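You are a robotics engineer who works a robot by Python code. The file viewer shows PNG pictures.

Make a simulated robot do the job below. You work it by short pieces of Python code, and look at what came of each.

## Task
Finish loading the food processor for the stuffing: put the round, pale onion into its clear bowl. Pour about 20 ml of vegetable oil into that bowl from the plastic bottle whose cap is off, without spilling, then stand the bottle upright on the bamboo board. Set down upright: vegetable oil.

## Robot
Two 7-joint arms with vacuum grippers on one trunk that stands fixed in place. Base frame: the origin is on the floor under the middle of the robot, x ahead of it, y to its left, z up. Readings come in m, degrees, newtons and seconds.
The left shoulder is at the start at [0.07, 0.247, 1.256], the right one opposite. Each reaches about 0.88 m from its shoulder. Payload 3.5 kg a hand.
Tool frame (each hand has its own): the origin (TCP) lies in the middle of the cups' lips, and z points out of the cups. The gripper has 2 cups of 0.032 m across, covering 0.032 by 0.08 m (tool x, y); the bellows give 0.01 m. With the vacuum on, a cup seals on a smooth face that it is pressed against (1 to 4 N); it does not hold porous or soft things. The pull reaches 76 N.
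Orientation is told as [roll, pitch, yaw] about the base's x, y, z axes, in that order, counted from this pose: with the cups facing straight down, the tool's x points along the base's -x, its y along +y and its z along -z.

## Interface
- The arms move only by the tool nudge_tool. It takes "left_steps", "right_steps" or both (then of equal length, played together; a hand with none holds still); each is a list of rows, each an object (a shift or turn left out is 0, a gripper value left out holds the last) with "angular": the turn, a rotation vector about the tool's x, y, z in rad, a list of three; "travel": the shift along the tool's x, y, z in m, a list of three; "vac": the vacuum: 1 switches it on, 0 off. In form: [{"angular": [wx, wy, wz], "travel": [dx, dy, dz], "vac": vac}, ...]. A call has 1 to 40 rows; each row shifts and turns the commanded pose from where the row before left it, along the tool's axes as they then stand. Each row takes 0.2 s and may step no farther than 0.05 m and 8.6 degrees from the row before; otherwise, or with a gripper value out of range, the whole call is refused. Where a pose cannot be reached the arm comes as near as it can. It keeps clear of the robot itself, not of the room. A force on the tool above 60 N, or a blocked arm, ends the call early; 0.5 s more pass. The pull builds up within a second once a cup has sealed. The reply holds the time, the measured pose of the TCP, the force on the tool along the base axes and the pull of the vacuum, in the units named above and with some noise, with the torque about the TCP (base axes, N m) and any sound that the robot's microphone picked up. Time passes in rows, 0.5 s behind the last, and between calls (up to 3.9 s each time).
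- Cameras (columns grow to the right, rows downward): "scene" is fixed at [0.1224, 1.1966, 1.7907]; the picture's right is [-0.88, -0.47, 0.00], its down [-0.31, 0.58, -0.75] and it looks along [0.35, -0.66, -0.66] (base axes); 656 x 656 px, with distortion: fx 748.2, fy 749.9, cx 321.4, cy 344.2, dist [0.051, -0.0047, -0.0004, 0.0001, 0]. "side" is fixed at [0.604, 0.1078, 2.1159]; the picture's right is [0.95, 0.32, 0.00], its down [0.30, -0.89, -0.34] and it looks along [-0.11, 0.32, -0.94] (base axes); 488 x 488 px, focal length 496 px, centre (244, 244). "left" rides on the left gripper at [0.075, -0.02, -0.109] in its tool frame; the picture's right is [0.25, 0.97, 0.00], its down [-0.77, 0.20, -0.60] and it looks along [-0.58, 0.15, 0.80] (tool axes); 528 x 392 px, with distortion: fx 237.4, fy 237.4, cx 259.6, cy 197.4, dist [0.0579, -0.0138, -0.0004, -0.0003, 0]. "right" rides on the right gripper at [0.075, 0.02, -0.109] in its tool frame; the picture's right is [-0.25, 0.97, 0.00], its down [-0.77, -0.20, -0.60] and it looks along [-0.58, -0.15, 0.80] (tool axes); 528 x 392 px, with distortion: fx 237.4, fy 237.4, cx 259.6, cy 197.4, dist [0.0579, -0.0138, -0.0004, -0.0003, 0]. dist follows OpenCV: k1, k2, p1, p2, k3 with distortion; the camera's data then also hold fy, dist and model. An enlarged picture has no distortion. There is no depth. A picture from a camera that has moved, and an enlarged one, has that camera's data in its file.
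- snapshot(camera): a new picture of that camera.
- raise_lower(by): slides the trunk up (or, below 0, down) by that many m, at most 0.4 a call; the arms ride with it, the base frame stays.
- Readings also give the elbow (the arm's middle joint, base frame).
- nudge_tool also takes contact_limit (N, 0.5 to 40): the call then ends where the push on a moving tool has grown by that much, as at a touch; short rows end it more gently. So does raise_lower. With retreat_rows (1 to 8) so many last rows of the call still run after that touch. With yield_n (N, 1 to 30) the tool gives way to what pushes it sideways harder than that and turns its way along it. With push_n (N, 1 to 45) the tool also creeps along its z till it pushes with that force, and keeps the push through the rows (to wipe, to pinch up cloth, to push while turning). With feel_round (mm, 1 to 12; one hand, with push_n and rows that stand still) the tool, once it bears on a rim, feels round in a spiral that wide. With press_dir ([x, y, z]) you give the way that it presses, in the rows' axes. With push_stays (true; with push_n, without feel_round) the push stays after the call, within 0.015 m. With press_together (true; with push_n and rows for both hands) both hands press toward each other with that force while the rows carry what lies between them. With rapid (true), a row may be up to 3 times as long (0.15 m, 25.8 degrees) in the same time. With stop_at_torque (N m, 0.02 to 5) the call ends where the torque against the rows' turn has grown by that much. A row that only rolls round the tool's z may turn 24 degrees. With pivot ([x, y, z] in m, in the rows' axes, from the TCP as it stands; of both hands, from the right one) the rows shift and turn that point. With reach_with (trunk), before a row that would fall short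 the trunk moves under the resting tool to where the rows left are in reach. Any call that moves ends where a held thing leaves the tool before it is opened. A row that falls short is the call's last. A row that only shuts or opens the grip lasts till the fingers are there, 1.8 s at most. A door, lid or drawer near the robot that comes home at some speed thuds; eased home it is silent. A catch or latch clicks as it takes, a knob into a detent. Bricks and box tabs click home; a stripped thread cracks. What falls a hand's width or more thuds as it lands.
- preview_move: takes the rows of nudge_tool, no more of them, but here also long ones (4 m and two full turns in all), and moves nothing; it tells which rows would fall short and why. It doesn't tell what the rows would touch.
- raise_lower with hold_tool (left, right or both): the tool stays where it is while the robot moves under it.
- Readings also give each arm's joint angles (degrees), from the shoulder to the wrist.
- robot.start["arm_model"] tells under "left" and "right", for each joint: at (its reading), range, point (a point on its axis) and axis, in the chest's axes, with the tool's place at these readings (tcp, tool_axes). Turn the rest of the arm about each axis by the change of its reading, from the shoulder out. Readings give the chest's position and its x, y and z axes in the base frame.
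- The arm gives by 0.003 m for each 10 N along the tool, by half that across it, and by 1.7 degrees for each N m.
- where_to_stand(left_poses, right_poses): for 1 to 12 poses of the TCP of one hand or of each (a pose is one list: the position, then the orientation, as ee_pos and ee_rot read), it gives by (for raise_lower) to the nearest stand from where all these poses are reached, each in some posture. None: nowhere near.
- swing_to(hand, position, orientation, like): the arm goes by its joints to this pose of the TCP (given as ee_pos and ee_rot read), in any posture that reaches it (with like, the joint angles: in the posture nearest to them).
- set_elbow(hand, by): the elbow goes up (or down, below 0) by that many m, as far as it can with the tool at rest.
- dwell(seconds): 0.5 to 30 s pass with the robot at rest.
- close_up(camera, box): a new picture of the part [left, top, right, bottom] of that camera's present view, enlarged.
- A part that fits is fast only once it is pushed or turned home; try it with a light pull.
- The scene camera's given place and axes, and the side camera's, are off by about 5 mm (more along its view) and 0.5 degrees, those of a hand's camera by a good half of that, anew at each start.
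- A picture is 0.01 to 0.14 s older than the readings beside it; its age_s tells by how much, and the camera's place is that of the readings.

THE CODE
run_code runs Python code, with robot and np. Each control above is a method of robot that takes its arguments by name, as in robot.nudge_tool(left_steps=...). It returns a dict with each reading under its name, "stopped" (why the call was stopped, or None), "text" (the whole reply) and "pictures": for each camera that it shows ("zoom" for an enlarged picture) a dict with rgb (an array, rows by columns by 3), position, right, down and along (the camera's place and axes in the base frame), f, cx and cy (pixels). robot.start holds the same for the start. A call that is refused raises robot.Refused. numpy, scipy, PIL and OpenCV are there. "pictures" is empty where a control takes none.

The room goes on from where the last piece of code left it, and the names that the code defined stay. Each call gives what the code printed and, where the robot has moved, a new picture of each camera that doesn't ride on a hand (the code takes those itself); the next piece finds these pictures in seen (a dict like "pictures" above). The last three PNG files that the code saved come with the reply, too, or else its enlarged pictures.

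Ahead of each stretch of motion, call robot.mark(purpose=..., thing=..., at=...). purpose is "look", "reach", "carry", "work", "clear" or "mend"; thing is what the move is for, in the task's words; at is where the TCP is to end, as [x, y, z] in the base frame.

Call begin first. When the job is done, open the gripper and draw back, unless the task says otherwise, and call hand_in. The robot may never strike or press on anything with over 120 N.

Request:
begin()

```text
The code runs in /workdir/runs/start0.
time_s: 0.0
left_ee_pos: [0.3646, 0.4995, 1.4138]
left_ee_rot: [-0.1, -0.1, 0.0]
left_contact_force: [0.4, 0.1, 0.8]
left_wrist_torque: [-0.01, 0.03, 0.01]
left_pull: 0.0
left_joint angles: [169.2, 2.3, -59.0, 86.3, -64.5, -81.1, 5.6]
left_elbow: [0.1532, 0.2883, 1.6023]
right_ee_pos: [0.3872, 0.0178, 1.4286]
right_ee_rot: [0.0, 0.0, 0.1]
right_contact_force: [0.5, 0.0, -0.2]
right_wrist_torque: [-0.01, 0.0, 0.03]
right_pull: 0.1
right_joint angles: [169.6, -9.4, 51.1, 77.2, 65.2, -87.5, -13.5]
right_elbow: [0.1517, -0.1637, 1.592]
trunk travel left (down, up): [-0.751, 0.089]
chest position: [-0.0005, 0.001, 1.2559]
chest axes: [[1.0, 0.0004, -0.0001], [-0.0004, 1.0, -0.0002], [0.0001, 0.0002, 1.0]]
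at 0 s; pictures: scene, side
```

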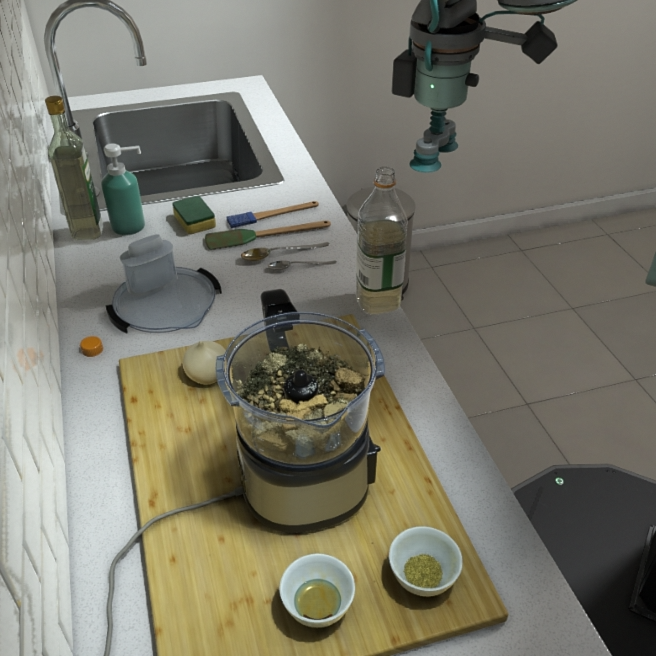

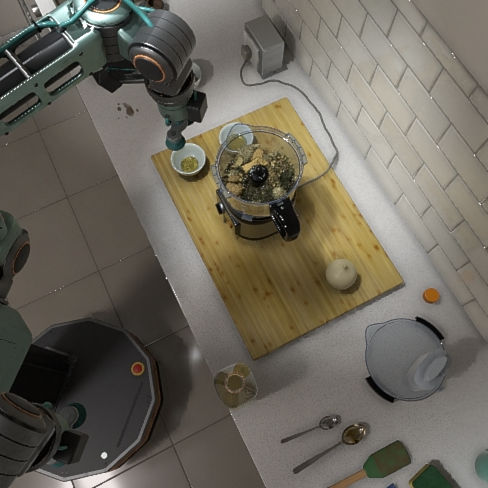

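```python
import numpy as np, cv2, json
from PIL import Image
s=robot.start
for k,v in s.items():
    if k!='pictures' and k!='text': print(k, v)
for c,p in s['pictures'].items():
    print(c,{k:(v if k!='rgb' else v.shape) for k,v in p.items()})
print([m for m in dir(robot) if not m.startswith('_')])
L0=robot.snapshot(camera='left'); R0=robot.snapshot(camera='right')
print(L0['text'])
for n,r in (('left',L0),('right',R0)):
    p=r['pictures'][n]
    print({k:(v if k!='rgb' else v.shape) for k,v in p.items()})
    Image.fromarray(p['rgb']).resize((1056,784),Image.BICUBIC).save(n+'0.png')
```

```text
stopped None
time_s 0.0
left_ee_pos [0.3646, 0.4995, 1.4138]
left_ee_rot [-0.1, -0.1, 0.0]
left_contact_force [0.4, 0.1, 0.8]
left_wrist_torque [-0.01, 0.03, 0.01]
left_pull 0.0
left_joint angles [169.2, 2.3, -59.0, 86.3, -64.5, -81.1, 5.6]
left_elbow [0.1532, 0.2883, 1.6023]
right_ee_pos [0.3872, 0.0178, 1.4286]
right_ee_rot [0.0, 0.0, 0.1]
right_contact_force [0.5, 0.0, -0.2]
right_wrist_torque [-0.01, 0.0, 0.03]
right_pull 0.1
right_joint angles [169.6, -9.4, 51.1, 77.2, 65.2, -87.5, -13.5]
right_elbow [0.1517, -0.1637, 1.592]
trunk travel left (down, up) [-0.751, 0.089]
chest position [-0.0005, 0.001, 1.2559]
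chest axes [[1.0, 0.0004, -0.0001], [-0.0004, 1.0, -0.0002], [0.0001, 0.0002, 1.0]]
arm_model {'left': {'at': [169.24, 2.28, -58.99, 86.34, -64.49, -81.09, 5.56], 'range': [[-66.0, 170.0], [-23.0, 147.0], [-147.0, 147.0], [2.0, 144.0], [-84.0, 84.0], [-115.0, 115.0], [-172.0, 172.0]], 'point': [[0.0699, 0.1739, 0.0001], [0.0699, 0.2464, 0.0001], [0.0898, 0.2507, 0.1053], [0.152, 0.2872, 0.3468], [0.2876, 0.5062, 0.3605], [0.364, 0.4988, 0.3484], [0.364, 0.4988, 0.2934]], 'axis': [[0.0, -1.0, -0.0002], [-0.9824, 0.0, 0.1866], [-0.1865, -0.0395, -0.9817], [-0.8458, 0.5148, 0.14], [0.1543, -0.0152, 0.9879], [-0.0967, -0.9953, -0.0002], [0.0, -0.0002, 1.0]], 'slides': [False, False, False, False, False, False, False], 'tcp': [0.364, 0.4988, 0.1584], 'tool_axes': [[-1.0, -0.0002, 0.0], [-0.0002, 1.0, 0.0002], [0.0, 0.0002, -1.0]]}, 'right': {'at': [169.6, -9.41, 51.1, 77.21, 65.16, -87.5, -13.48], 'range': [[-66.0, 170.0], [-23.0, 147.0], [-147.0, 147.0], [2.0, 144.0], [-84.0, 84.0], [-115.0, 115.0], [-172.0, 172.0]], 'point': [[0.0699, -0.1745, 0.0], [0.0699, -0.247, 0.0], [0.0889, -0.2295, 0.104], [0.1519, -0.1648, 0.3393], [0.3118, 0.0359, 0.3658], [0.3873, 0.0178, 0.3625], [0.3873, 0.0178, 0.3075]], 'axis': [[0.0, -1.0, -0.0002], [0.9836, 0.0, -0.1805], [0.178, 0.1632, 0.9704], [-0.784, 0.6195, 0.0397], [-0.042, 0.0108, -0.9991], [-0.2326, -0.9726, -0.0007], [0.0004, 0.0006, -1.0]], 'slides': [False, False, False, False, False, False, False], 'tcp': [0.3874, 0.0179, 0.1725], 'tool_axes': [[-1.0, -0.0005, -0.0004], [-0.0005, 1.0, 0.0006], [0.0004, 0.0006, -1.0]]}}
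scene {'position': array([0.1224, 1.1966, 1.7907]), 'right': array([-0.8818, -0.4717,  0.    ]), 'down': array([-0.3129,  0.5849, -0.7483]), 'along': array([ 0.353 , -0.6599, -0.6633]), 'f': 748.2, 'cx': 321.4, 'cy': 344.2, 'fy': 749.9, 'dist': array([ 0.051 , -0.0047, -0.0004,  0.0001,  0.    ]), 'model': 'radial', 'age_s': 0.093, 'rgb': (656, 656, 3)}
right {'position': array([0.3122, 0.0382, 1.5384]), 'right': array([0.2519, 0.9677, 0.001 ]), 'down': array([ 0.7714, -0.2014,  0.6036]), 'along': array([ 0.5843, -0.1513, -0.7973]), 'f': 237.4, 'cx': 259.6, 'cy': 197.4, 'fy': 237.4, 'dist': array([ 0.0579, -0.0138, -0.0004, -0.0003,  0.    ]), 'model': 'radial', 'age_s': 0.03, 'rgb': (392, 528, 3)}
left {'position': array([0.29  , 0.4813, 1.522 ]), 'right': array([-2.532e-01,  9.674e-01,  9.000e-04]), 'down': array([0.7708, 0.2012, 0.6046]), 'along': array([ 0.5847,  0.1537, -0.7966]), 'f': 237.4, 'cx': 259.6, 'cy': 197.4, 'fy': 237.4, 'dist': array([ 0.0579, -0.0138, -0.0004, -0.0003,  0.    ]), 'model': 'radial', 'age_s': 0.022, 'rgb': (392, 528, 3)}
side {'position': array([0.604 , 0.1078, 2.1159]), 'right': array([0.9489, 0.3155, 0.    ]), 'down': array([ 0.2972, -0.894 , -0.3352]), 'along': array([-0.1058,  0.3181, -0.9421]), 'f': 496.5, 'cx': 244.0, 'cy': 244.0, 'age_s': 0.087, 'rgb': (488, 488, 3)}
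['Refused', 'start']
taken
{'position': array([0.29  , 0.4813, 1.522 ]), 'right': array([-2.532e-01,  9.674e-01,  9.000e-04]), 'down': array([0.7708, 0.2012, 0.6046]), 'along': array([ 0.5847,  0.1537, -0.7966]), 'f': 237.4, 'cx': 259.6, 'cy': 197.4, 'fy': 237.4, 'dist': array([ 0.0579, -0.0138, -0.0004, -0.0003,  0.    ]), 'model': 'radial', 'age_s': 0.022, 'rgb': (392, 528, 3)}
{'position': array([0.3122, 0.0382, 1.5384]), 'right': array([0.2519, 0.9677, 0.001 ]), 'down': array([ 0.7714, -0.2014,  0.6036]), 'along': array([ 0.5843, -0.1513, -0.7973]), 'f': 237.4, 'cx': 259.6, 'cy': 197.4, 'fy': 237.4, 'dist': array([ 0.0579, -0.0138, -0.0004, -0.0003,  0.    ]), 'model': 'radial', 'age_s': 0.03, 'rgb': (392, 528, 3)}
at 0 s; pictures: left0.png, right0.png
```

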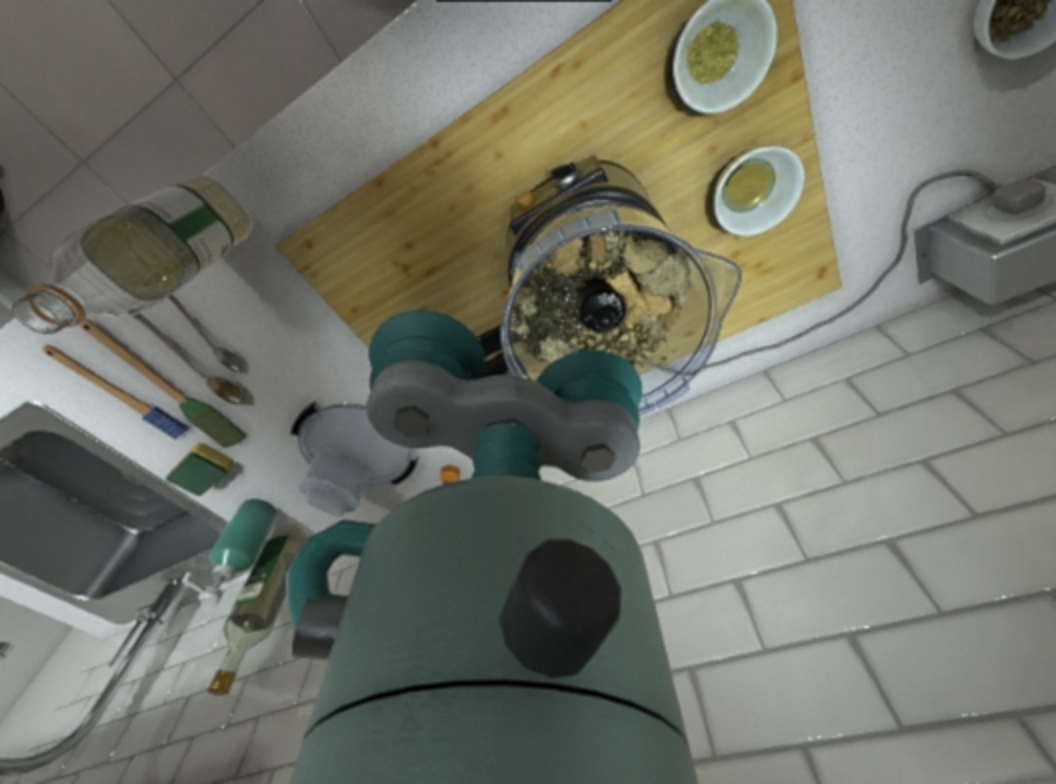

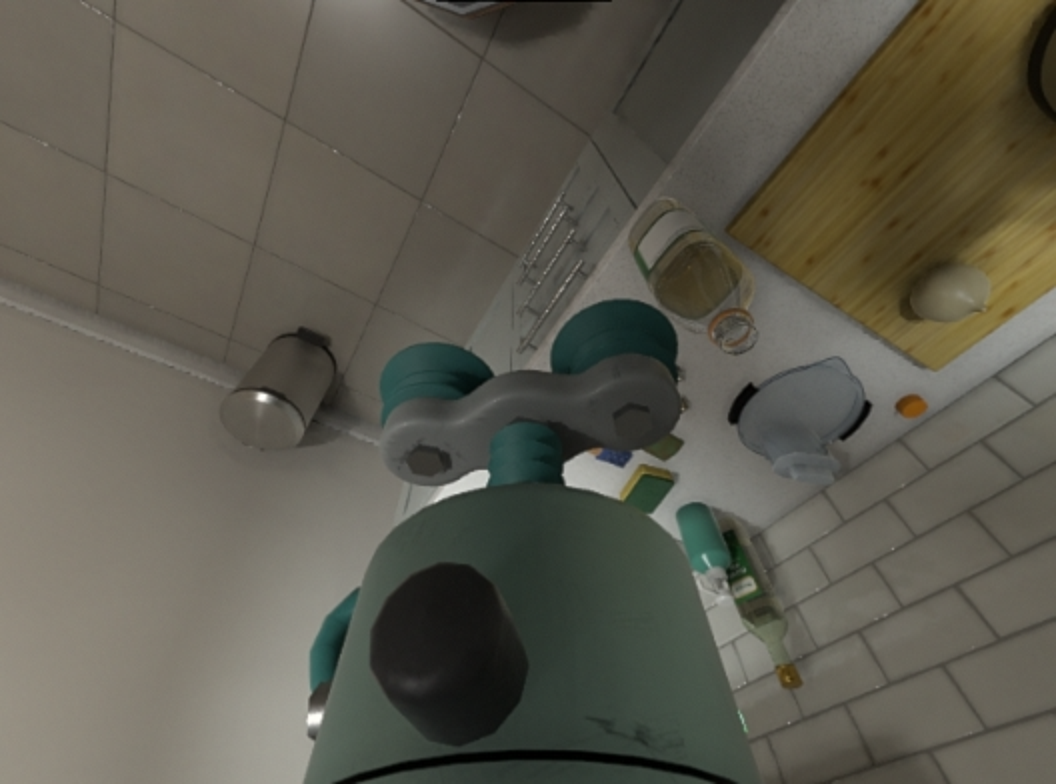

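```python
def cu(cam,box,name=None,up=None):
    r=robot.close_up(camera=cam,box=box)
    p=r['pictures']['zoom']
    if name:
        im=Image.fromarray(p['rgb'])
        if up: im=im.resize((int(im.width*up),int(im.height*up)),Image.BICUBIC)
        im.save(name+'.png')
    return p
def info(p): print({k:(v if k!='rgb' else v.shape) for k,v in p.items()})
zb_scene=cu('scene',[300,160,460,320],'zb_scene'); info(zb_scene)
zb_side=cu('side',[196,345,278,427],'zb_side'); info(zb_side)
zb_right=cu('right',[290,90,410,180],'zb_right'); info(zb_right)
```

```text
{'position': array([0.1224, 1.1966, 1.7907]), 'right': array([-0.8818, -0.4717,  0.    ]), 'down': array([-0.3129,  0.5849, -0.7483]), 'along': array([ 0.353 , -0.6599, -0.6633]), 'f': 3073.6, 'cx': 87.7, 'cy': 753.7, 'age_s': 0.093, 'rgb': (656, 656, 3)}
{'position': array([0.604 , 0.1078, 2.1159]), 'right': array([0.9489, 0.3155, 0.    ]), 'down': array([ 0.2972, -0.894 , -0.3352]), 'along': array([-0.1058,  0.3181, -0.9421]), 'f': 2954.8, 'cx': 285.7, 'cy': -601.1, 'age_s': 0.087, 'rgb': (488, 488, 3)}
{'position': array([0.3122, 0.0382, 1.5384]), 'right': array([0.2519, 0.9677, 0.001 ]), 'down': array([ 0.7714, -0.2014,  0.6036]), 'along': array([ 0.5843, -0.1513, -0.7973]), 'f': 1047.2, 'cx': -127.5, 'cy': 467.9, 'age_s': 0.03, 'rgb': (393, 528, 3)}
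at 0 s; pictures: zb_scene.png, zb_side.png, zb_right.png
```

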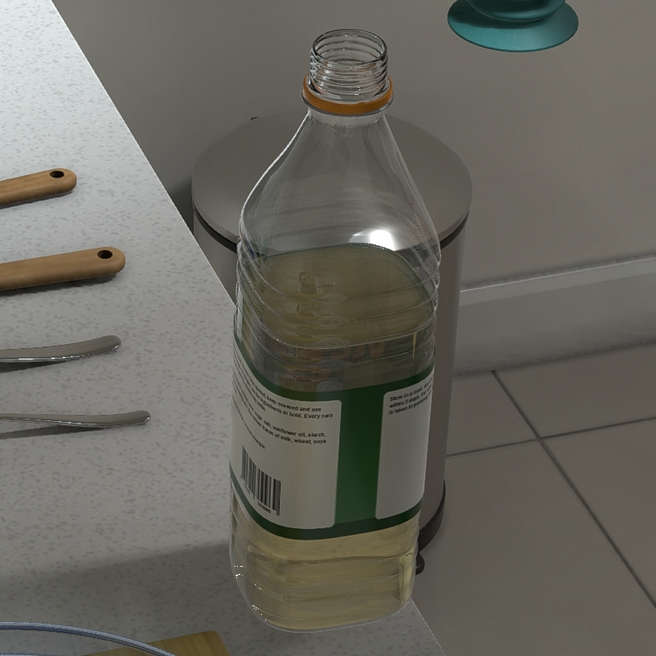

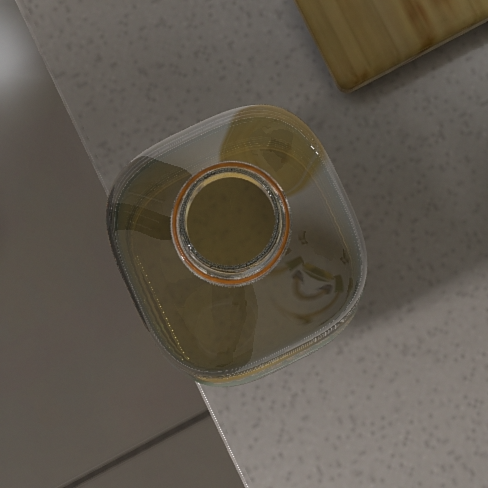

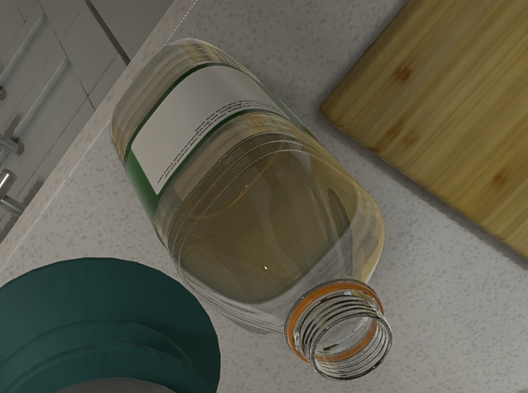

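```python
zb_left=cu('left',[0,75,140,180],'zb_left',up=1.5); info(zb_left)
zo_scene=cu('scene',[150,310,260,420],'zo_scene'); info(zo_scene)
zo_side=cu('side',[301,233,383,315],'zo_side'); info(zo_side)
```

```text
{'position': array([0.29  , 0.4813, 1.522 ]), 'right': array([-2.532e-01,  9.674e-01,  9.000e-04]), 'down': array([0.7708, 0.2012, 0.6046]), 'along': array([ 0.5847,  0.1537, -0.7966]), 'f': 907.7, 'cx': 960.2, 'cy': 455.8, 'age_s': 0.022, 'rgb': (393, 528, 3)}
{'position': array([0.1224, 1.1966, 1.7907]), 'right': array([-0.8818, -0.4717,  0.    ]), 'down': array([-0.3129,  0.5849, -0.7483]), 'along': array([ 0.353 , -0.6599, -0.6633]), 'f': 4475.4, 'cx': 1022.5, 'cy': 203.9, 'age_s': 0.093, 'rgb': (656, 656, 3)}
{'position': array([0.604 , 0.1078, 2.1159]), 'right': array([0.9489, 0.3155, 0.    ]), 'down': array([ 0.2972, -0.894 , -0.3352]), 'along': array([-0.1058,  0.3181, -0.9421]), 'f': 2954.8, 'cx': -339.2, 'cy': 65.5, 'age_s': 0.087, 'rgb': (488, 488, 3)}
at 0 s; pictures: zb_left.png, zo_scene.png, zo_side.png
```

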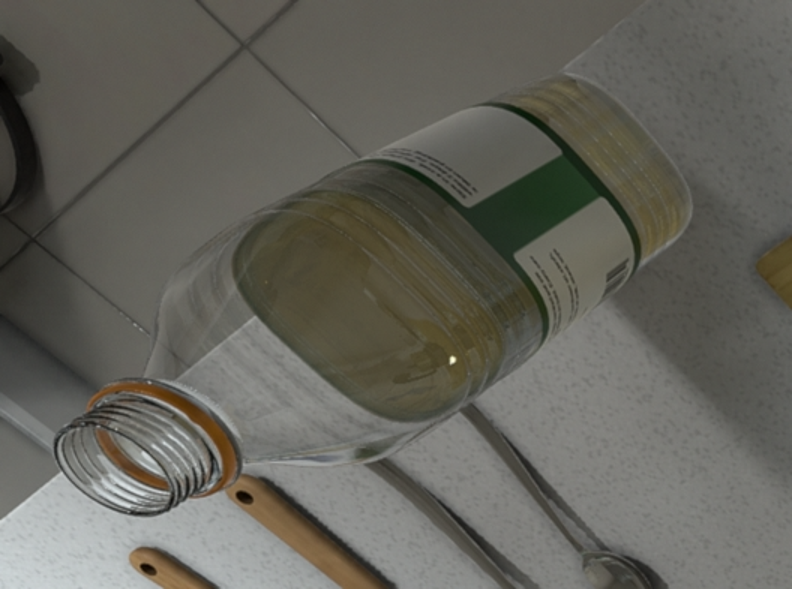

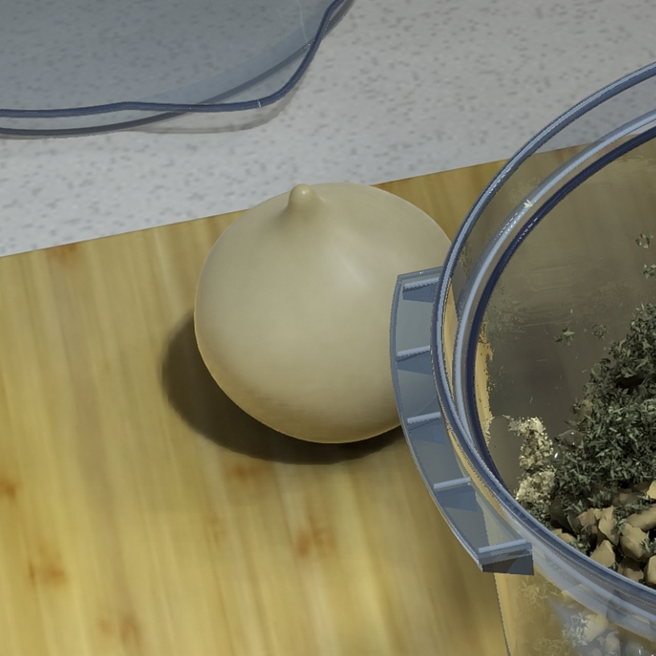

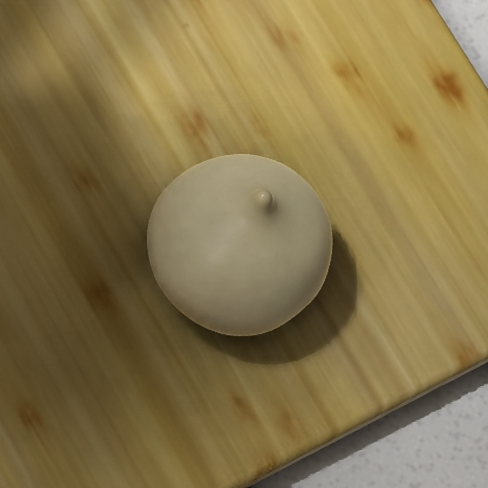

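```python
zo_right=cu('right',[430,112,520,179],'zo_right',up=1.5); info(zo_right)
zp_scene=cu('scene',[190,280,410,500],'zp_scene',up=1.5); info(zp_scene)
zp_side=cu('side',[195,115,325,245],'zp_side',up=2); info(zp_side)
```

```text
{'position': array([0.3122, 0.0382, 1.5384]), 'right': array([0.2519, 0.9677, 0.001 ]), 'down': array([ 0.7714, -0.2014,  0.6036]), 'along': array([ 0.5843, -0.1513, -0.7973]), 'f': 1425.6, 'cx': -980.2, 'cy': 497.5, 'age_s': 0.03, 'rgb': (393, 528, 3)}
{'position': array([0.1224, 1.1966, 1.7907]), 'right': array([-0.8818, -0.4717,  0.    ]), 'down': array([-0.3129,  0.5849, -0.7483]), 'along': array([ 0.353 , -0.6599, -0.6633]), 'f': 2233.4, 'cx': 391.6, 'cy': 191.9, 'age_s': 0.093, 'rgb': (656, 656, 3)}
{'position': array([0.604 , 0.1078, 2.1159]), 'right': array([0.9489, 0.3155, 0.    ]), 'down': array([ 0.2972, -0.894 , -0.3352]), 'along': array([-0.1058,  0.3181, -0.9421]), 'f': 1863.8, 'cx': 183.9, 'cy': 484.2, 'age_s': 0.087, 'rgb': (488, 488, 3)}
at 0 s; pictures: zo_right.png, zp_scene.png, zp_side.png
```

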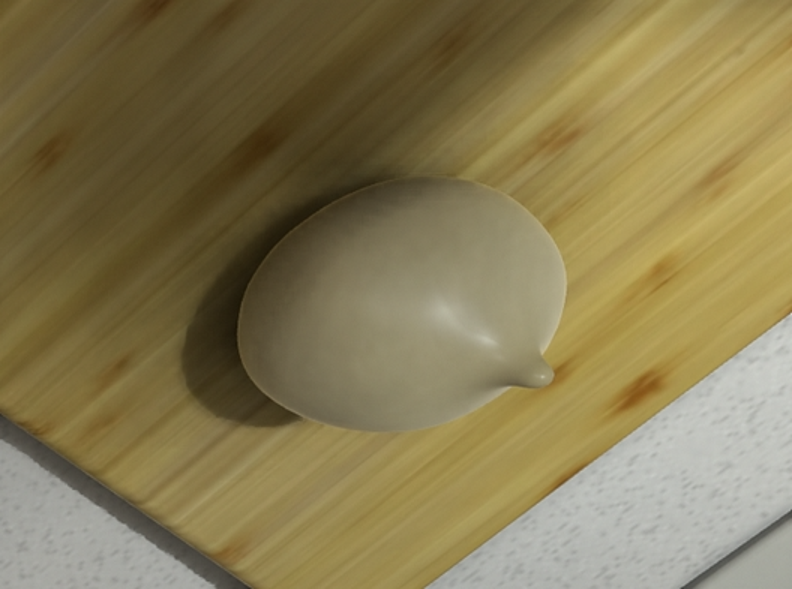

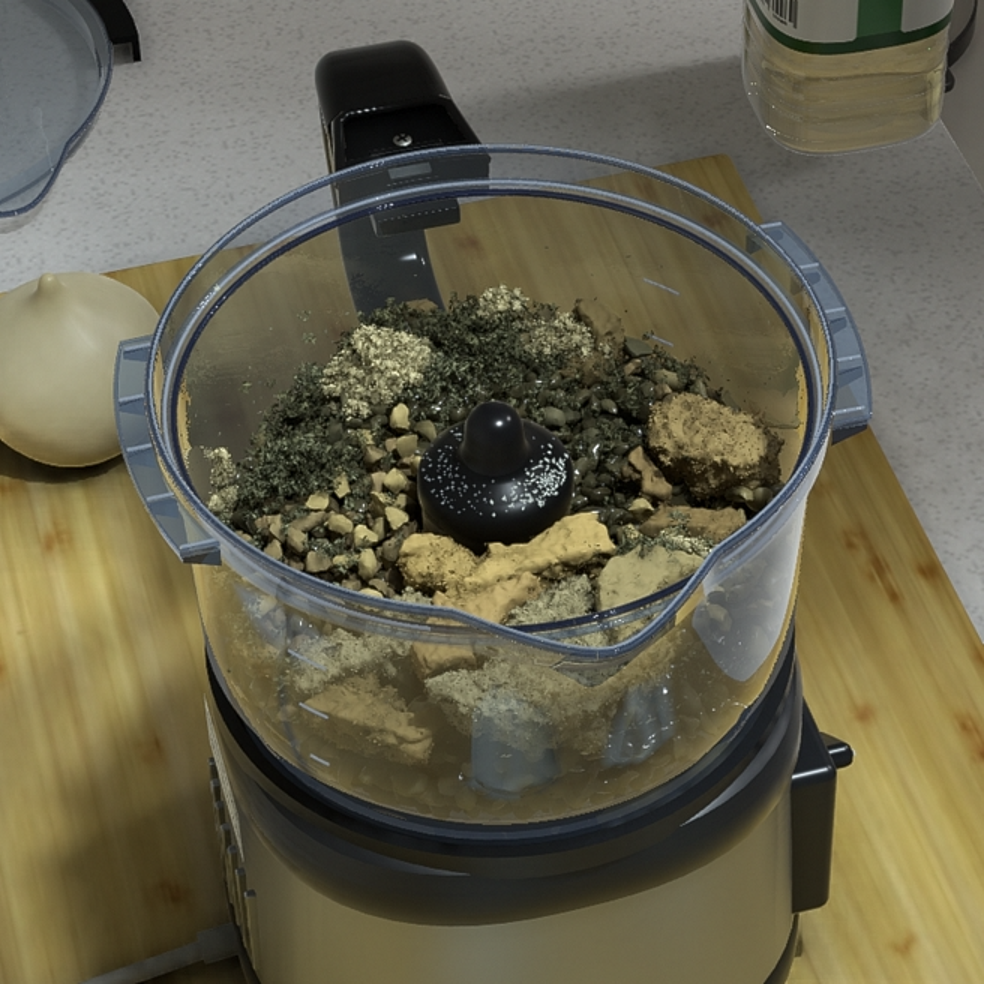

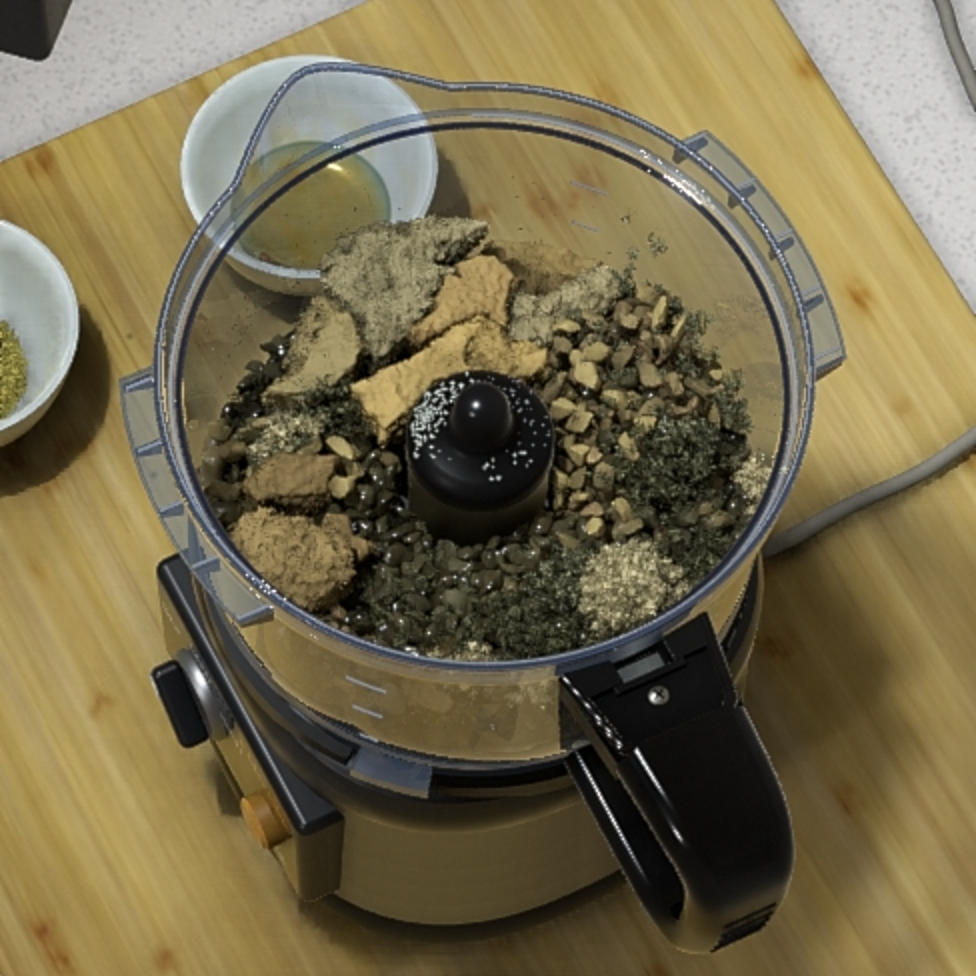

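```python
from scipy.spatial.transform import Rotation as Rot
from scipy.optimize import least_squares
def camR(p):
    M=np.stack([p['right'],p['down'],p['along']],1)
    U,_,Vt=np.linalg.svd(M); return U@Vt
def ray(p,u,v):
    fx=p['f']; fy=p.get('fy',fx)
    if 'dist' in p:
        K=np.array([[fx,0,p['cx']],[0,fy,p['cy']],[0,0,1.]])
        x,y=cv2.undistortPoints(np.array([[[u,v]]],float),K,np.array(p['dist'],float))[0,0]
    else: x,y=(u-p['cx'])/fx,(v-p['cy'])/fy
    d=camR(p)@np.array([x,y,1.]); return np.array(p['position'],float),d/np.linalg.norm(d)
def proj(p,X):
    X=np.atleast_2d(X); c=(X-p['position'])@camR(p)
    x=c[:,0]/c[:,2]; y=c[:,1]/c[:,2]
    if 'dist' in p:
        k1,k2,p1,p2,k3=p['dist']; r2=x*x+y*y; k=1+k1*r2+k2*r2*r2
        x,y=x*k+2*p1*x*y+p2*(r2+2*x*x), y*k+p1*(r2+2*y*y)+2*p2*x*y
    return np.stack([p['f']*x+p['cx'],p.get('fy',p['f'])*y+p['cy']],1)
def tri(obs):
    A=np.zeros((3,3));b=np.zeros(3);rs=[ray(*o) for o in obs]
    for o,d in rs:
        M=np.eye(3)-np.outer(d,d);A+=M;b+=M@o
    X=np.linalg.solve(A,b)
    return X,[round(1000*np.linalg.norm(np.cross(X-o,d)),1) for o,d in rs]
def onz(p,u,v,z):
    o,d=ray(p,u,v); return o+d*(z-o[2])/d[2]
np.set_printoptions(precision=4,suppress=True,linewidth=150)
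P=s['pictures']
pts={}
pts['tip']=tri([(zo_scene,302,194),(zo_side,262,197),(zo_right,543/1.5,376/1.5)])
pts['mouth']=tri([(zb_scene,349,47),(zb_side,231,217),(zb_right,350,345),(zb_left,113/1.5,470/1.5)])
pts['c1']=tri([(zb_scene,214,631),(zb_side,345,90),(zb_right,320,110),(zb_left,755/1.5,267/1.5)])
pts['screw']=tri([(zp_scene,403/1.5,140/1.5),(zp_side,659/2,695/2)])
pts['spindle']=tri([(zp_scene,494/1.5,425/1.5),(zp_side,482/2,405/2),(P['left'],301,156)])
pts['cap']=tri([(P['scene'],91,343),(P['side'],432,295),(P['right'],456,203),(P['left'],225,237)])
pts['c2']=tri([(P['scene'],119,360),(P['side'],405,284),(P['right'],468,185)])
pts['c3']=tri([(P['scene'],507,616),(P['side'],152,156)])
pts['c4']=tri([(P['left'],420,144),(P['side'],287,98)])
for k,v in pts.items(): print(k,v)
```

```text
tip (array([0.7158, 0.5038, 1.0076]), [np.float64(5.8), np.float64(4.6), np.float64(2.1)])
mouth (array([0.5617, 0.1659, 1.1816]), [np.float64(6.5), np.float64(5.3), np.float64(1.3), np.float64(1.7)])
c1 (array([0.5773, 0.2406, 0.9254]), [np.float64(6.3), np.float64(6.8), np.float64(3.1), np.float64(2.1)])
screw (array([0.5446, 0.5331, 1.1558]), [np.float64(3.9), np.float64(3.9)])
spindle (array([0.4675, 0.6098, 1.136 ]), [np.float64(1.2), np.float64(6.8), np.float64(5.9)])
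cap (array([0.9427, 0.5239, 0.9237]), [np.float64(4.8), np.float64(9.1), np.float64(1.5), np.float64(6.2)])
c2 (array([0.8731, 0.5356, 0.9277]), [np.float64(7.1), np.float64(7.7), np.float64(4.5)])
c3 (array([0.1483, 0.6718, 0.923 ]), [np.float64(4.0), np.float64(4.0)])
c4 (array([0.4485, 0.9605, 0.9301]), [np.float64(2.0), np.float64(2.0)])
at 0 s; pictures: none, as the robot has not moved
```

```python
def zoom_at(cam,base,X,half_m=None,half_px=None):
    uv=proj(base,X)[0]; H,W=base['rgb'].shape[:2]
    if half_px is None:
        d=(np.array(X)-base['position'])@base['along']; half_px=half_m*base['f']/d
    hw=half_px*W/H if W>H else half_px; hh=half_px
    l=int(np.clip(uv[0]-hw,0,W-2*hw)); t=int(np.clip(uv[1]-hh,0,H-2*hh))
    return cu(cam,[l,t,int(l+2*hw),int(t+2*hh)])
def rectify(p,O,ex,ey,nx,ny,res):
    gx,gy=np.meshgrid((np.arange(nx)+.5)*res,(np.arange(ny)+.5)*res)
    X=O+gx.reshape(-1,1)*ex+gy.reshape(-1,1)*ey
    uv=proj(p,X)-0.5
    return cv2.remap(p['rgb'],uv[:,0].reshape(ny,nx).astype(np.float32),uv[:,1].reshape(ny,nx).astype(np.float32),cv2.INTER_LINEAR)
# tiles at 3x
tiles={}
for cam in ['scene','side','left','right']:
    H,W=P[cam]['rgb'].shape[:2]; tiles[cam]=[]
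    n=3 if cam=='scene' else 4
    for i in range(n):
        for j in range(n):
            box=[int(i*W/n),int(j*H/n),int((i+1)*W/n),int((j+1)*H/n)]
            # only tiles that see the board
            g=np.array([pts['c1'][0]+a*(pts['c2'][0]-pts['c1'][0])+b*(pts['c3'][0]-pts['c1'][0]) for a in np.linspace(0,1,15) for b in np.linspace(0,1,15)])
            uv=proj(P[cam],g)
            if ((uv[:,0]>box[0])&(uv[:,0]<box[2])&(uv[:,1]>box[1])&(uv[:,1]<box[3])).sum()>0:
                tiles[cam].append(cu(cam,box))
    print(cam,len(tiles[cam]))
eu=np.array([1,1,0])/2**.5; ev=np.array([1,-1,0])/2**.5
O=np.array([0.1483,0.6718,0.925])-0.03*eu-0.03*ev
res=0.0007; nx=int(0.48/res); ny=int(0.67/res)
rect={}
for cam in tiles:
    acc=np.zeros((ny,nx,3),np.uint8)
    for t in tiles[cam]:
        r=rectify(t,O,eu,ev,nx,ny,res); m=cv2.erode((r.sum(2)>0).astype(np.uint8),np.ones((3,3)))>0
        acc[m]=r[m]
    rect[cam]=acc
Image.fromarray(np.hstack([rect['scene'],rect['side']])).save('r1.png')
Image.fromarray(np.hstack([rect['left'],rect['right']])).save('r2.png')
```

```text
scene 5
side 8
left 8
right 4
at 0 s; pictures: r1.png, r2.png
```

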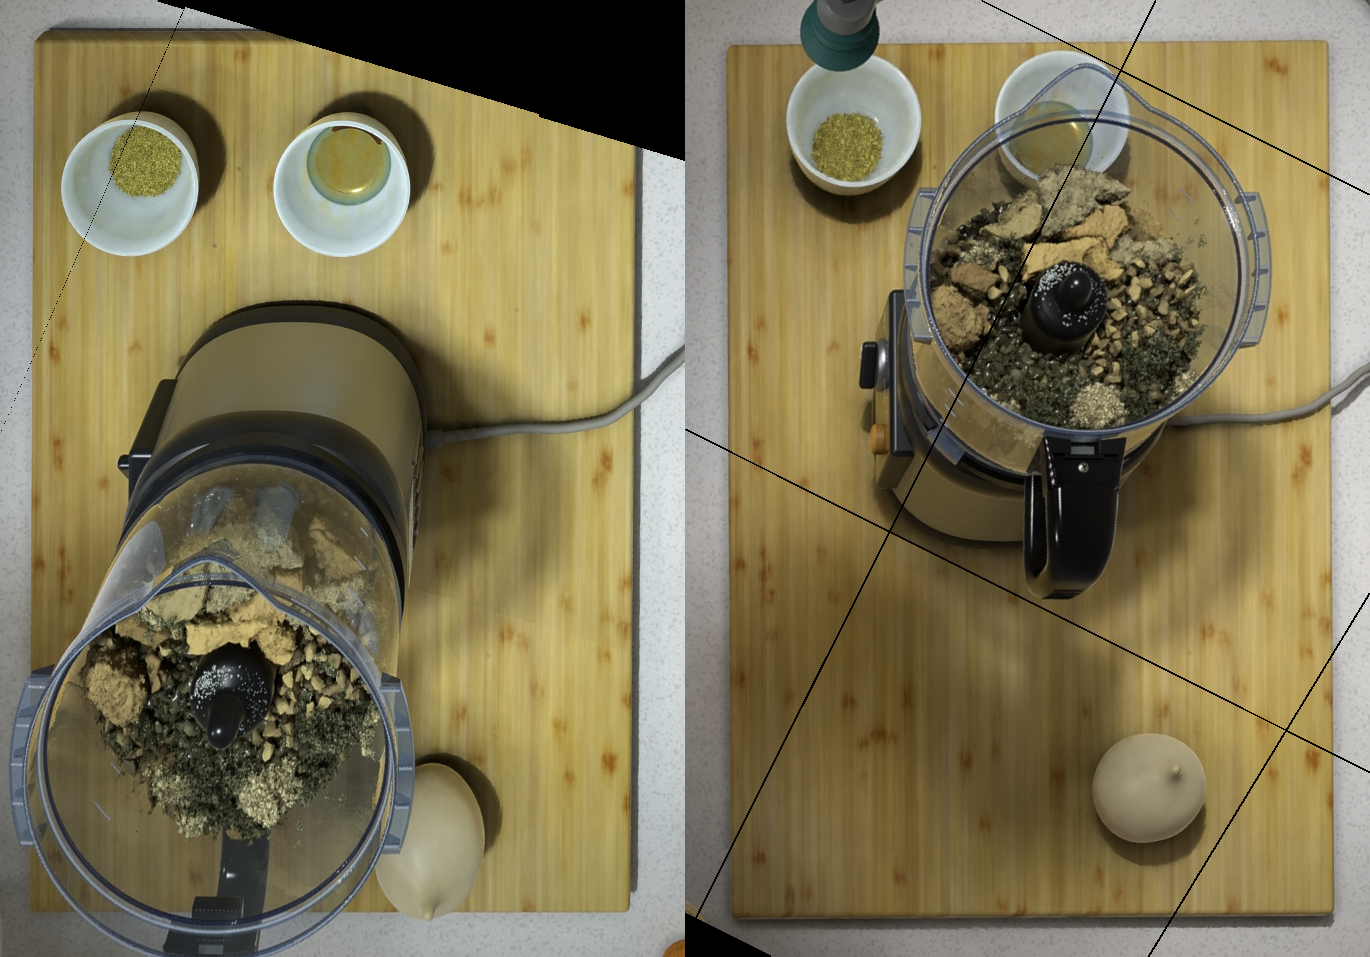

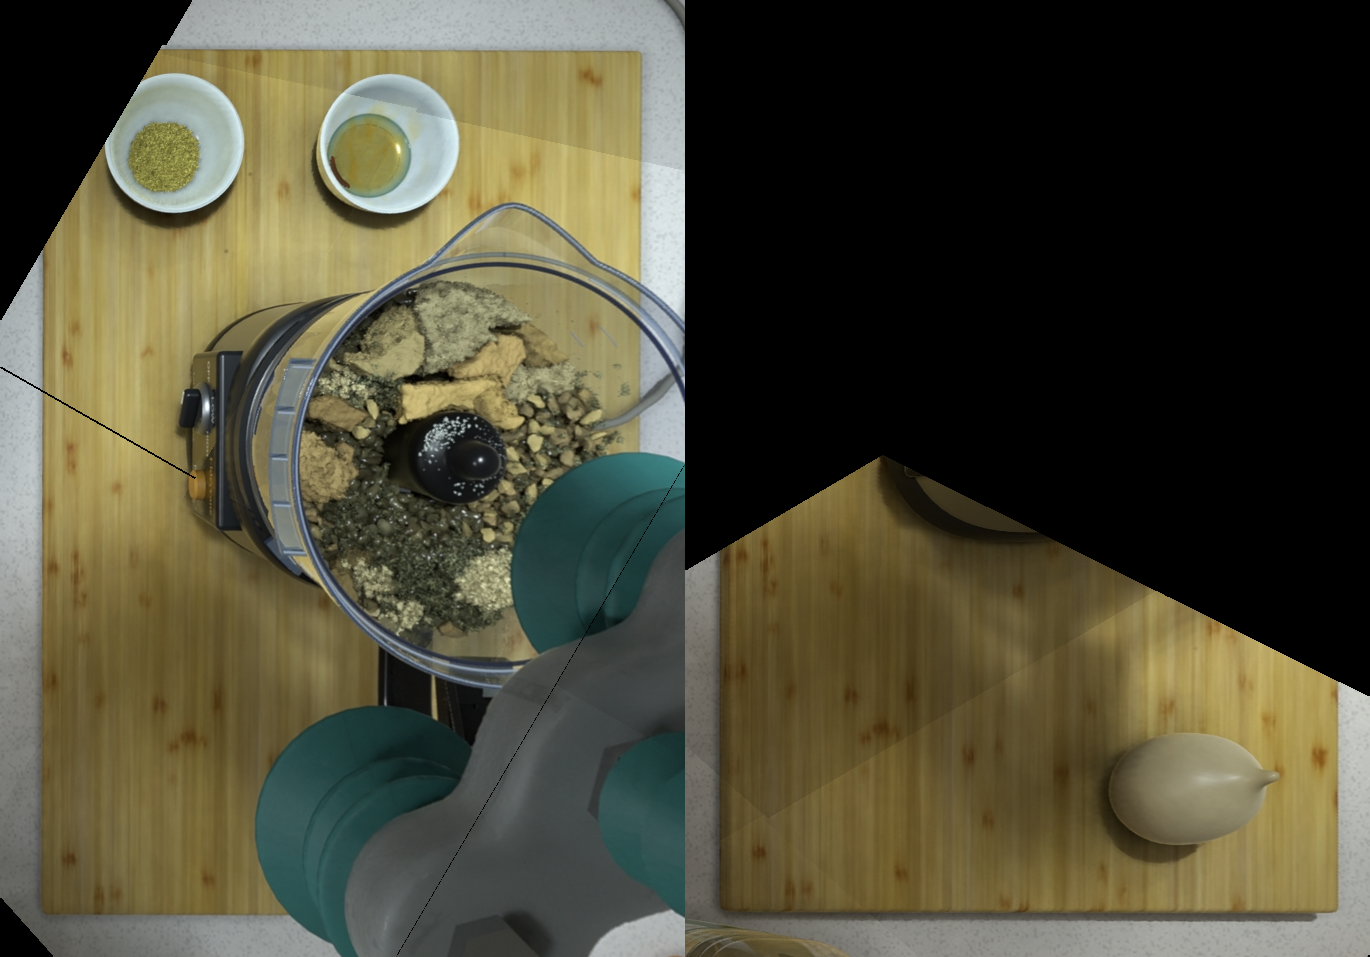

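```python
zg_scene=cu('scene',[380,0,570,190],'zg_scene',up=1.5)
zc_scene=cu('scene',[380,90,490,200],'zc_scene',up=1.5)
zc_side=cu('side',[136,80,218,162],'zc_side',up=2)
def hp(im):
    g=im.astype(np.float32); l=np.log(g[...,1]+5)
    return cv2.GaussianBlur(l,(0,0),1.2)-cv2.GaussianBlur(l,(0,0),8)
def wood(im):
    g=im.astype(np.float32)+1; return ((g[...,2]/g[...,0]<0.62)&(g[...,0]>55)&(g[...,1]/g[...,0]>0.6))
H_={c:hp(rect[c]) for c in rect}; W_={c:wood(rect[c]) for c in rect}
matches=[]
hs=22; sr=24
for y in range(70,900,40):
    for x in list(range(68,630,40))+[618]:
        if W_['side'][y-hs:y+hs,x-hs:x+hs].mean()<0.999: continue
        T=H_['side'][y-hs:y+hs,x-hs:x+hs]
        if np.abs(np.diff(T,axis=0)).max()<0.025: continue
        m={'side':(x,y)}
        for c in ['scene','left','right']:
            S=H_[c][y-hs-sr:y+hs+sr,x-hs-sr:x+hs+sr]
            r=cv2.matchTemplate(S,T,cv2.TM_CCOEFF_NORMED); _,mx,_,(i,j)=cv2.minMaxLoc(r)
            if mx>0.85 and 0<i<2*sr and 0<j<2*sr:
                dx=0.5*(r[j,i-1]-r[j,i+1])/(r[j,i-1]-2*mx+r[j,i+1]); dy=0.5*(r[j-1,i]-r[j+1,i])/(r[j-1,i]-2*mx+r[j+1,i])
                xx,yy=x+i-sr,y+j-sr
                if W_[c][yy-hs:yy+hs,xx-hs:xx+hs].mean()>0.99: m[c]=(xx+dx,yy+dy)
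        if len(m)>1: matches.append(m)
print(len(matches),{c:sum(c in m for m in matches) for c in rect})
```

```text
28 {'scene': 8, 'side': 28, 'left': 16, 'right': 15}
at 0 s; pictures: zg_scene.png, zc_scene.png, zc_side.png
```

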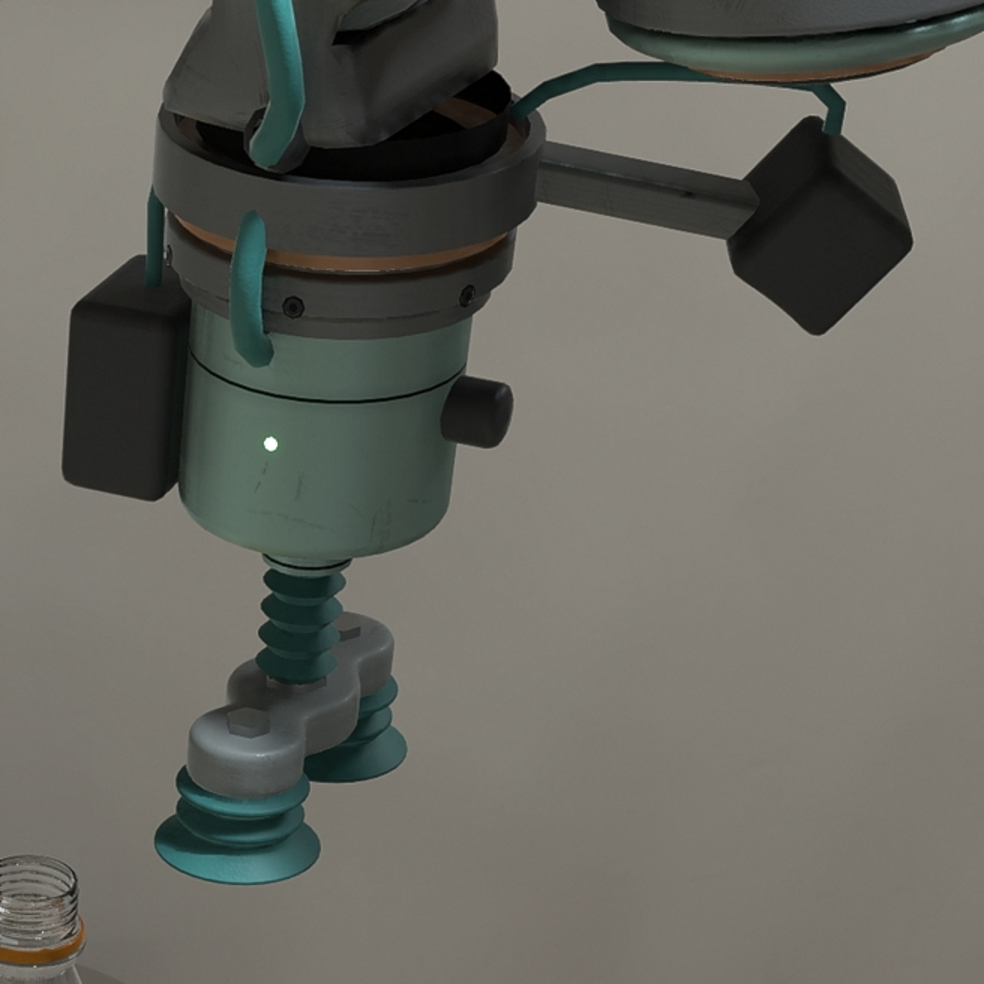

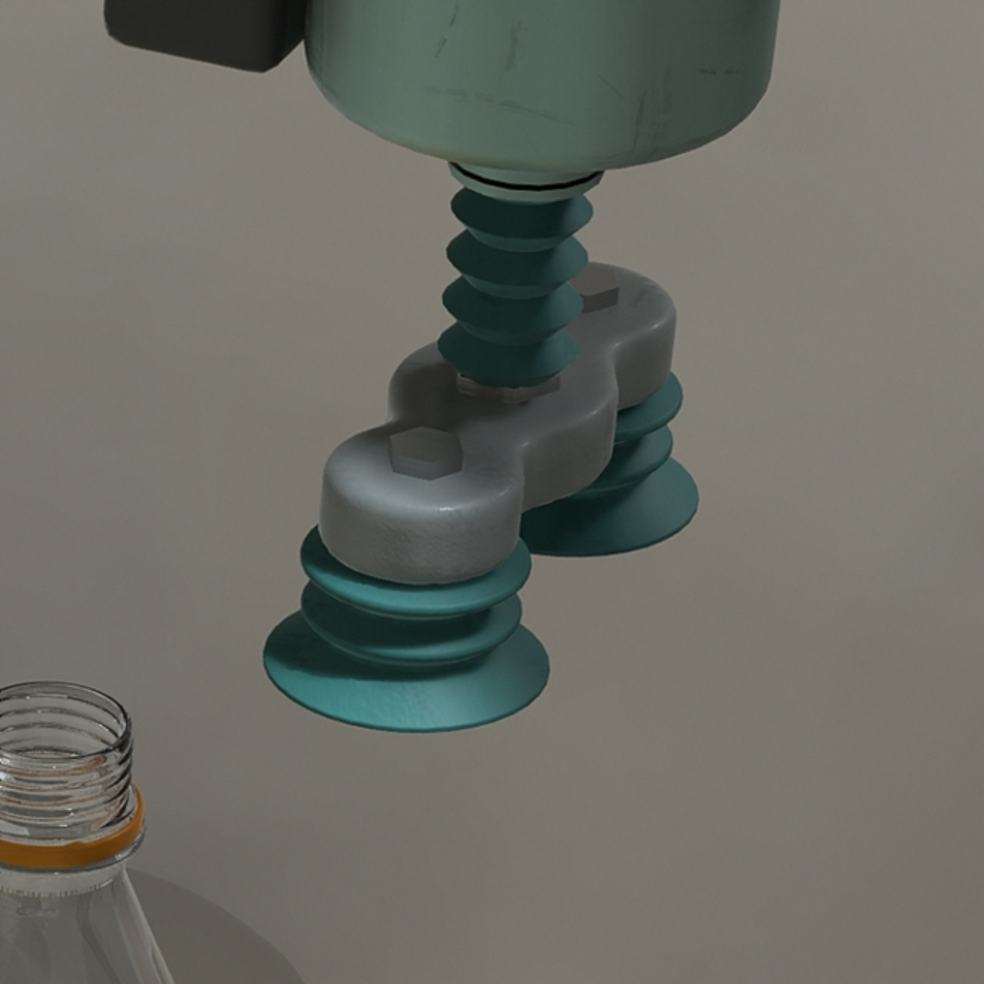

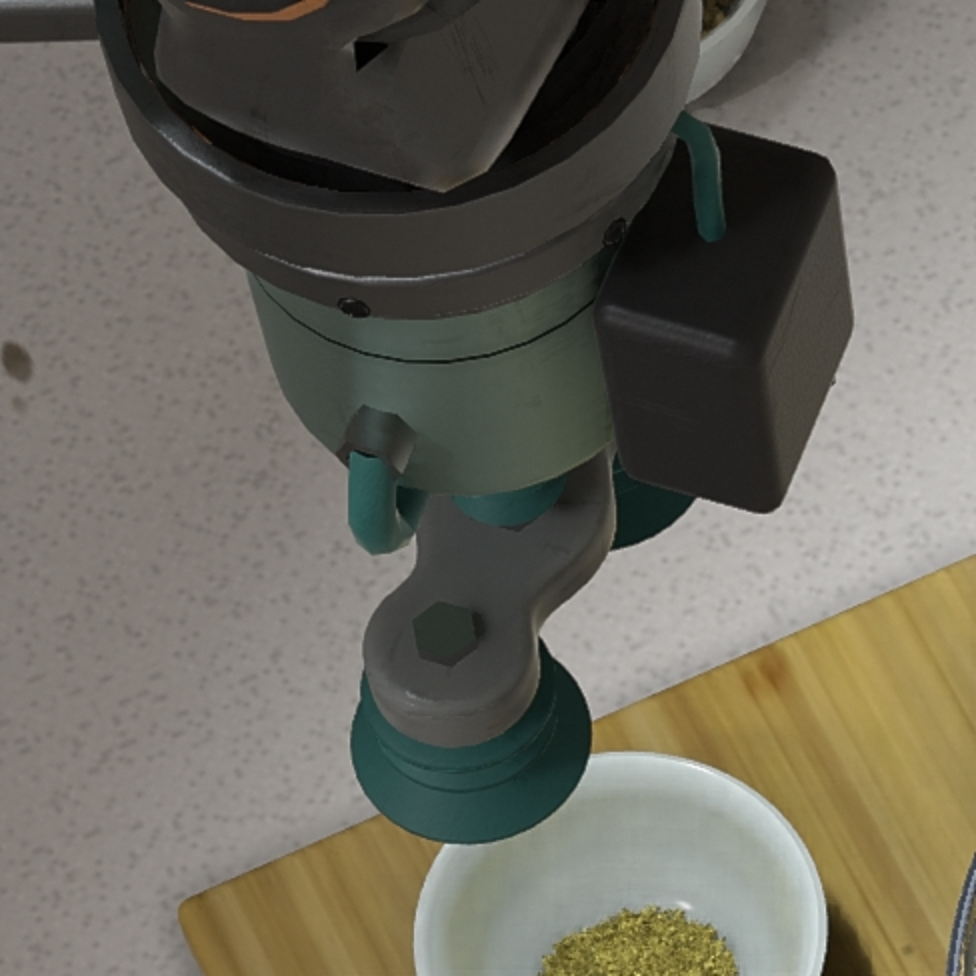

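```python
matches=[]
for y in range(70,905,25):
    for x in list(range(68,620,25))+[620]:
        if W_['side'][y-hs:y+hs,x-hs:x+hs].mean()<0.99: continue
        T=H_['side'][y-hs:y+hs,x-hs:x+hs]
        if np.abs(np.diff(T,axis=0))[8:-8,8:-8].max()<0.015: continue
        m={'side':(x,y)}
        for c in ['scene','left','right']:
            S=H_[c][y-hs-sr:y+hs+sr,x-hs-sr:x+hs+sr]
            r=cv2.matchTemplate(S,T,cv2.TM_CCOEFF_NORMED); _,mx,_,(i,j)=cv2.minMaxLoc(r)
            if mx>0.85 and 0<i<2*sr and 0<j<2*sr:
                dx=0.5*(r[j,i-1]-r[j,i+1])/(r[j,i-1]-2*mx+r[j,i+1]); dy=0.5*(r[j-1,i]-r[j+1,i])/(r[j-1,i]-2*mx+r[j+1,i])
                xx,yy=x+i-sr,y+j-sr
                if W_[c][yy-hs:yy+hs,xx-hs:xx+hs].mean()>0.9: m[c]=(xx+dx,yy+dy)
        if len(m)>1: matches.append(m)
print(len(matches),{c:sum(c in m for m in matches) for c in rect})
cams=['scene','side','left','right']
def dirc(cam,p,u,v): return camR(P[cam]).T@ray(p,u,v)[1]
obs=[]; X0=[]; kind=[]
for m in matches:
    i=len(X0)
    for c,(x,y) in m.items():
        X=O+x*res*eu+y*res*ev; d=X-P[c]['position']; d/=np.linalg.norm(d)
        obs.append((i,c,camR(P[c]).T@d,0.0003))
    X0.append(X); kind.append('b')
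named={'tip':[('scene',zo_scene,302,195),('side',zo_side,262,197),('right',zo_right,541/1.5,376/1.5)],
'mouth':[('scene',zb_scene,349,47),('side',zb_side,231,218),('right',zb_right,350,345),('left',zb_left,113/1.5,470/1.5)],
'screw':[('scene',zp_scene,403/1.5,140/1.5),('side',zp_side,659/2,695/2)],
'cupA':[('scene',zc_scene,406/1.5,661/1.5)],
'cupB':[('scene',zc_scene,561/1.5,492/1.5),('side',zc_side,471/2,739/2)]}
idx={}
known={'cupA':np.array([0.3646,0.4995+.024,1.4138]),'cupB':np.array([0.3646,0.4995-.024,1.4138])}
for k,l in named.items():
    i=len(X0); idx[k]=i
    for c,p,u,v in l: obs.append((i,c,dirc(c,p,u,v),0.0005 if c in('scene','side') else 0.0012))
    X0.append(known[k] if k in known else pts[k][0]); kind.append(k)
X0=np.array(X0); nb=len(matches)
def resid(x):
    cp=x[:24].reshape(4,6); zb=x[24]; X=x[25:].reshape(-1,3); r=[]
    Rs={c:Rot.from_rotvec(cp[i,3:]).as_matrix()@camR(P[c]) for i,c in enumerate(cams)}
    ts={c:P[c]['position']+cp[i,:3] for i,c in enumerate(cams)}
    for i,c,d,sg in obs:
        q=Rs[c].T@(X[i]-ts[c]); r.append((q/np.linalg.norm(q)-d)/sg)
    for i,c in enumerate(cams):
        k=1 if i<2 else .6
        r.append((camR(P[c]).T@cp[i,:3])/(np.array([.004,.004,.007])*k)); r.append(cp[i,3:]/(np.radians(.4)*k))
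    r.append((X[:nb,2]-zb)/0.0001)
    for k in known: r.append((X[idx[k]]-known[k])/0.0007)
    return np.concatenate(r)
sol=least_squares(resid,np.r_[np.zeros(24),0.925,X0.ravel()],loss='soft_l1',max_nfev=40,x_scale=0.001)
cp=sol.x[:24].reshape(4,6); ZB=sol.x[24]; Xs=sol.x[25:].reshape(-1,3)
print(cp[:,:3]*1000,np.degrees(cp[:,3:]),ZB,sol.cost,len(sol.fun))
for k in idx: print(k,Xs[idx[k]])
cov=np.linalg.inv(sol.jac.T@sol.jac); sd=np.sqrt(np.diag(cov)); print(sd[24],sd[25:].reshape(-1,3)[nb:])
```

```text
79 {'scene': 27, 'side': 79, 'left': 33, 'right': 42}
[[-0.4568 -1.841  -1.503 ]
 [-2.8279 -0.8319 -1.5934]
 [-4.9935  1.1195  4.199 ]
 [ 4.8842 -1.393  -1.8889]] [[ 0.0419 -0.4302  0.1955]
 [-0.0859  0.1019 -0.5098]
 [-0.1173 -0.3424 -0.0119]
 [-0.1173  0.1812 -0.0578]] 0.9303119164038379 45.29598536797744 688
tip [0.7194 0.501  1.0056]
mouth [0.5632 0.1635 1.1831]
screw [0.5475 0.5319 1.1568]
cupA [0.3647 0.5235 1.4138]
cupB [0.3645 0.4755 1.4137]
0.0023240693305353307 [[0.0018 0.0014 0.0022]
 [0.0014 0.0015 0.0016]
 [0.0011 0.0011 0.0014]
 [0.0006 0.0007 0.0006]
 [0.0006 0.0006 0.0006]]
at 0 s; pictures: none, as the robot has not moved
```

```python
def toolR(rot): return Rot.from_euler('xyz',rot,degrees=True).as_matrix()@np.diag([-1.,1,-1])
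def rpy(R): return Rot.from_matrix(R@np.diag([-1.,1,-1])).as_euler('xyz',degrees=True)
def circ(c,ex,ey,r,n=120):
    a=np.linspace(0,2*np.pi,n); return np.array(c)+r*(np.outer(np.cos(a),ex)+np.outer(np.sin(a),ey))
def draw(p,curves,name=None,up=1.5,col=(255,0,0)):
    im=cv2.resize(p['rgb'],None,fx=up,fy=up,interpolation=cv2.INTER_CUBIC)
    for c in curves:
        uv=proj(p,c)*up-0.5
        if len(uv)==1: cv2.circle(im,tuple((uv[0]*16).astype(int).tolist()),48,col,1,cv2.LINE_AA,4)
        else: cv2.polylines(im,[(uv*16).astype(np.int32)],False,col,1,cv2.LINE_AA,4)
    if name: Image.fromarray(im).save(name+'.png')
    return im
zc={}
for h in ['left','right']:
    zc[h]=cu(h,[170,130,350,264])
    R=toolR(s[h+'_ee_rot']); t=np.array(s[h+'_ee_pos'])
    draw(zc[h],[circ(t+sg*0.024*R[:,1],R[:,0],R[:,1],0.0165) for sg in (1,-1)],'zc_'+h,2)
    print(R.T@(zc[h]['position']-t))
```

```text
[ 0.0744 -0.0184 -0.1083]
[ 0.075   0.0205 -0.1098]
at 0 s; pictures: zc_left.png, zc_right.png
```

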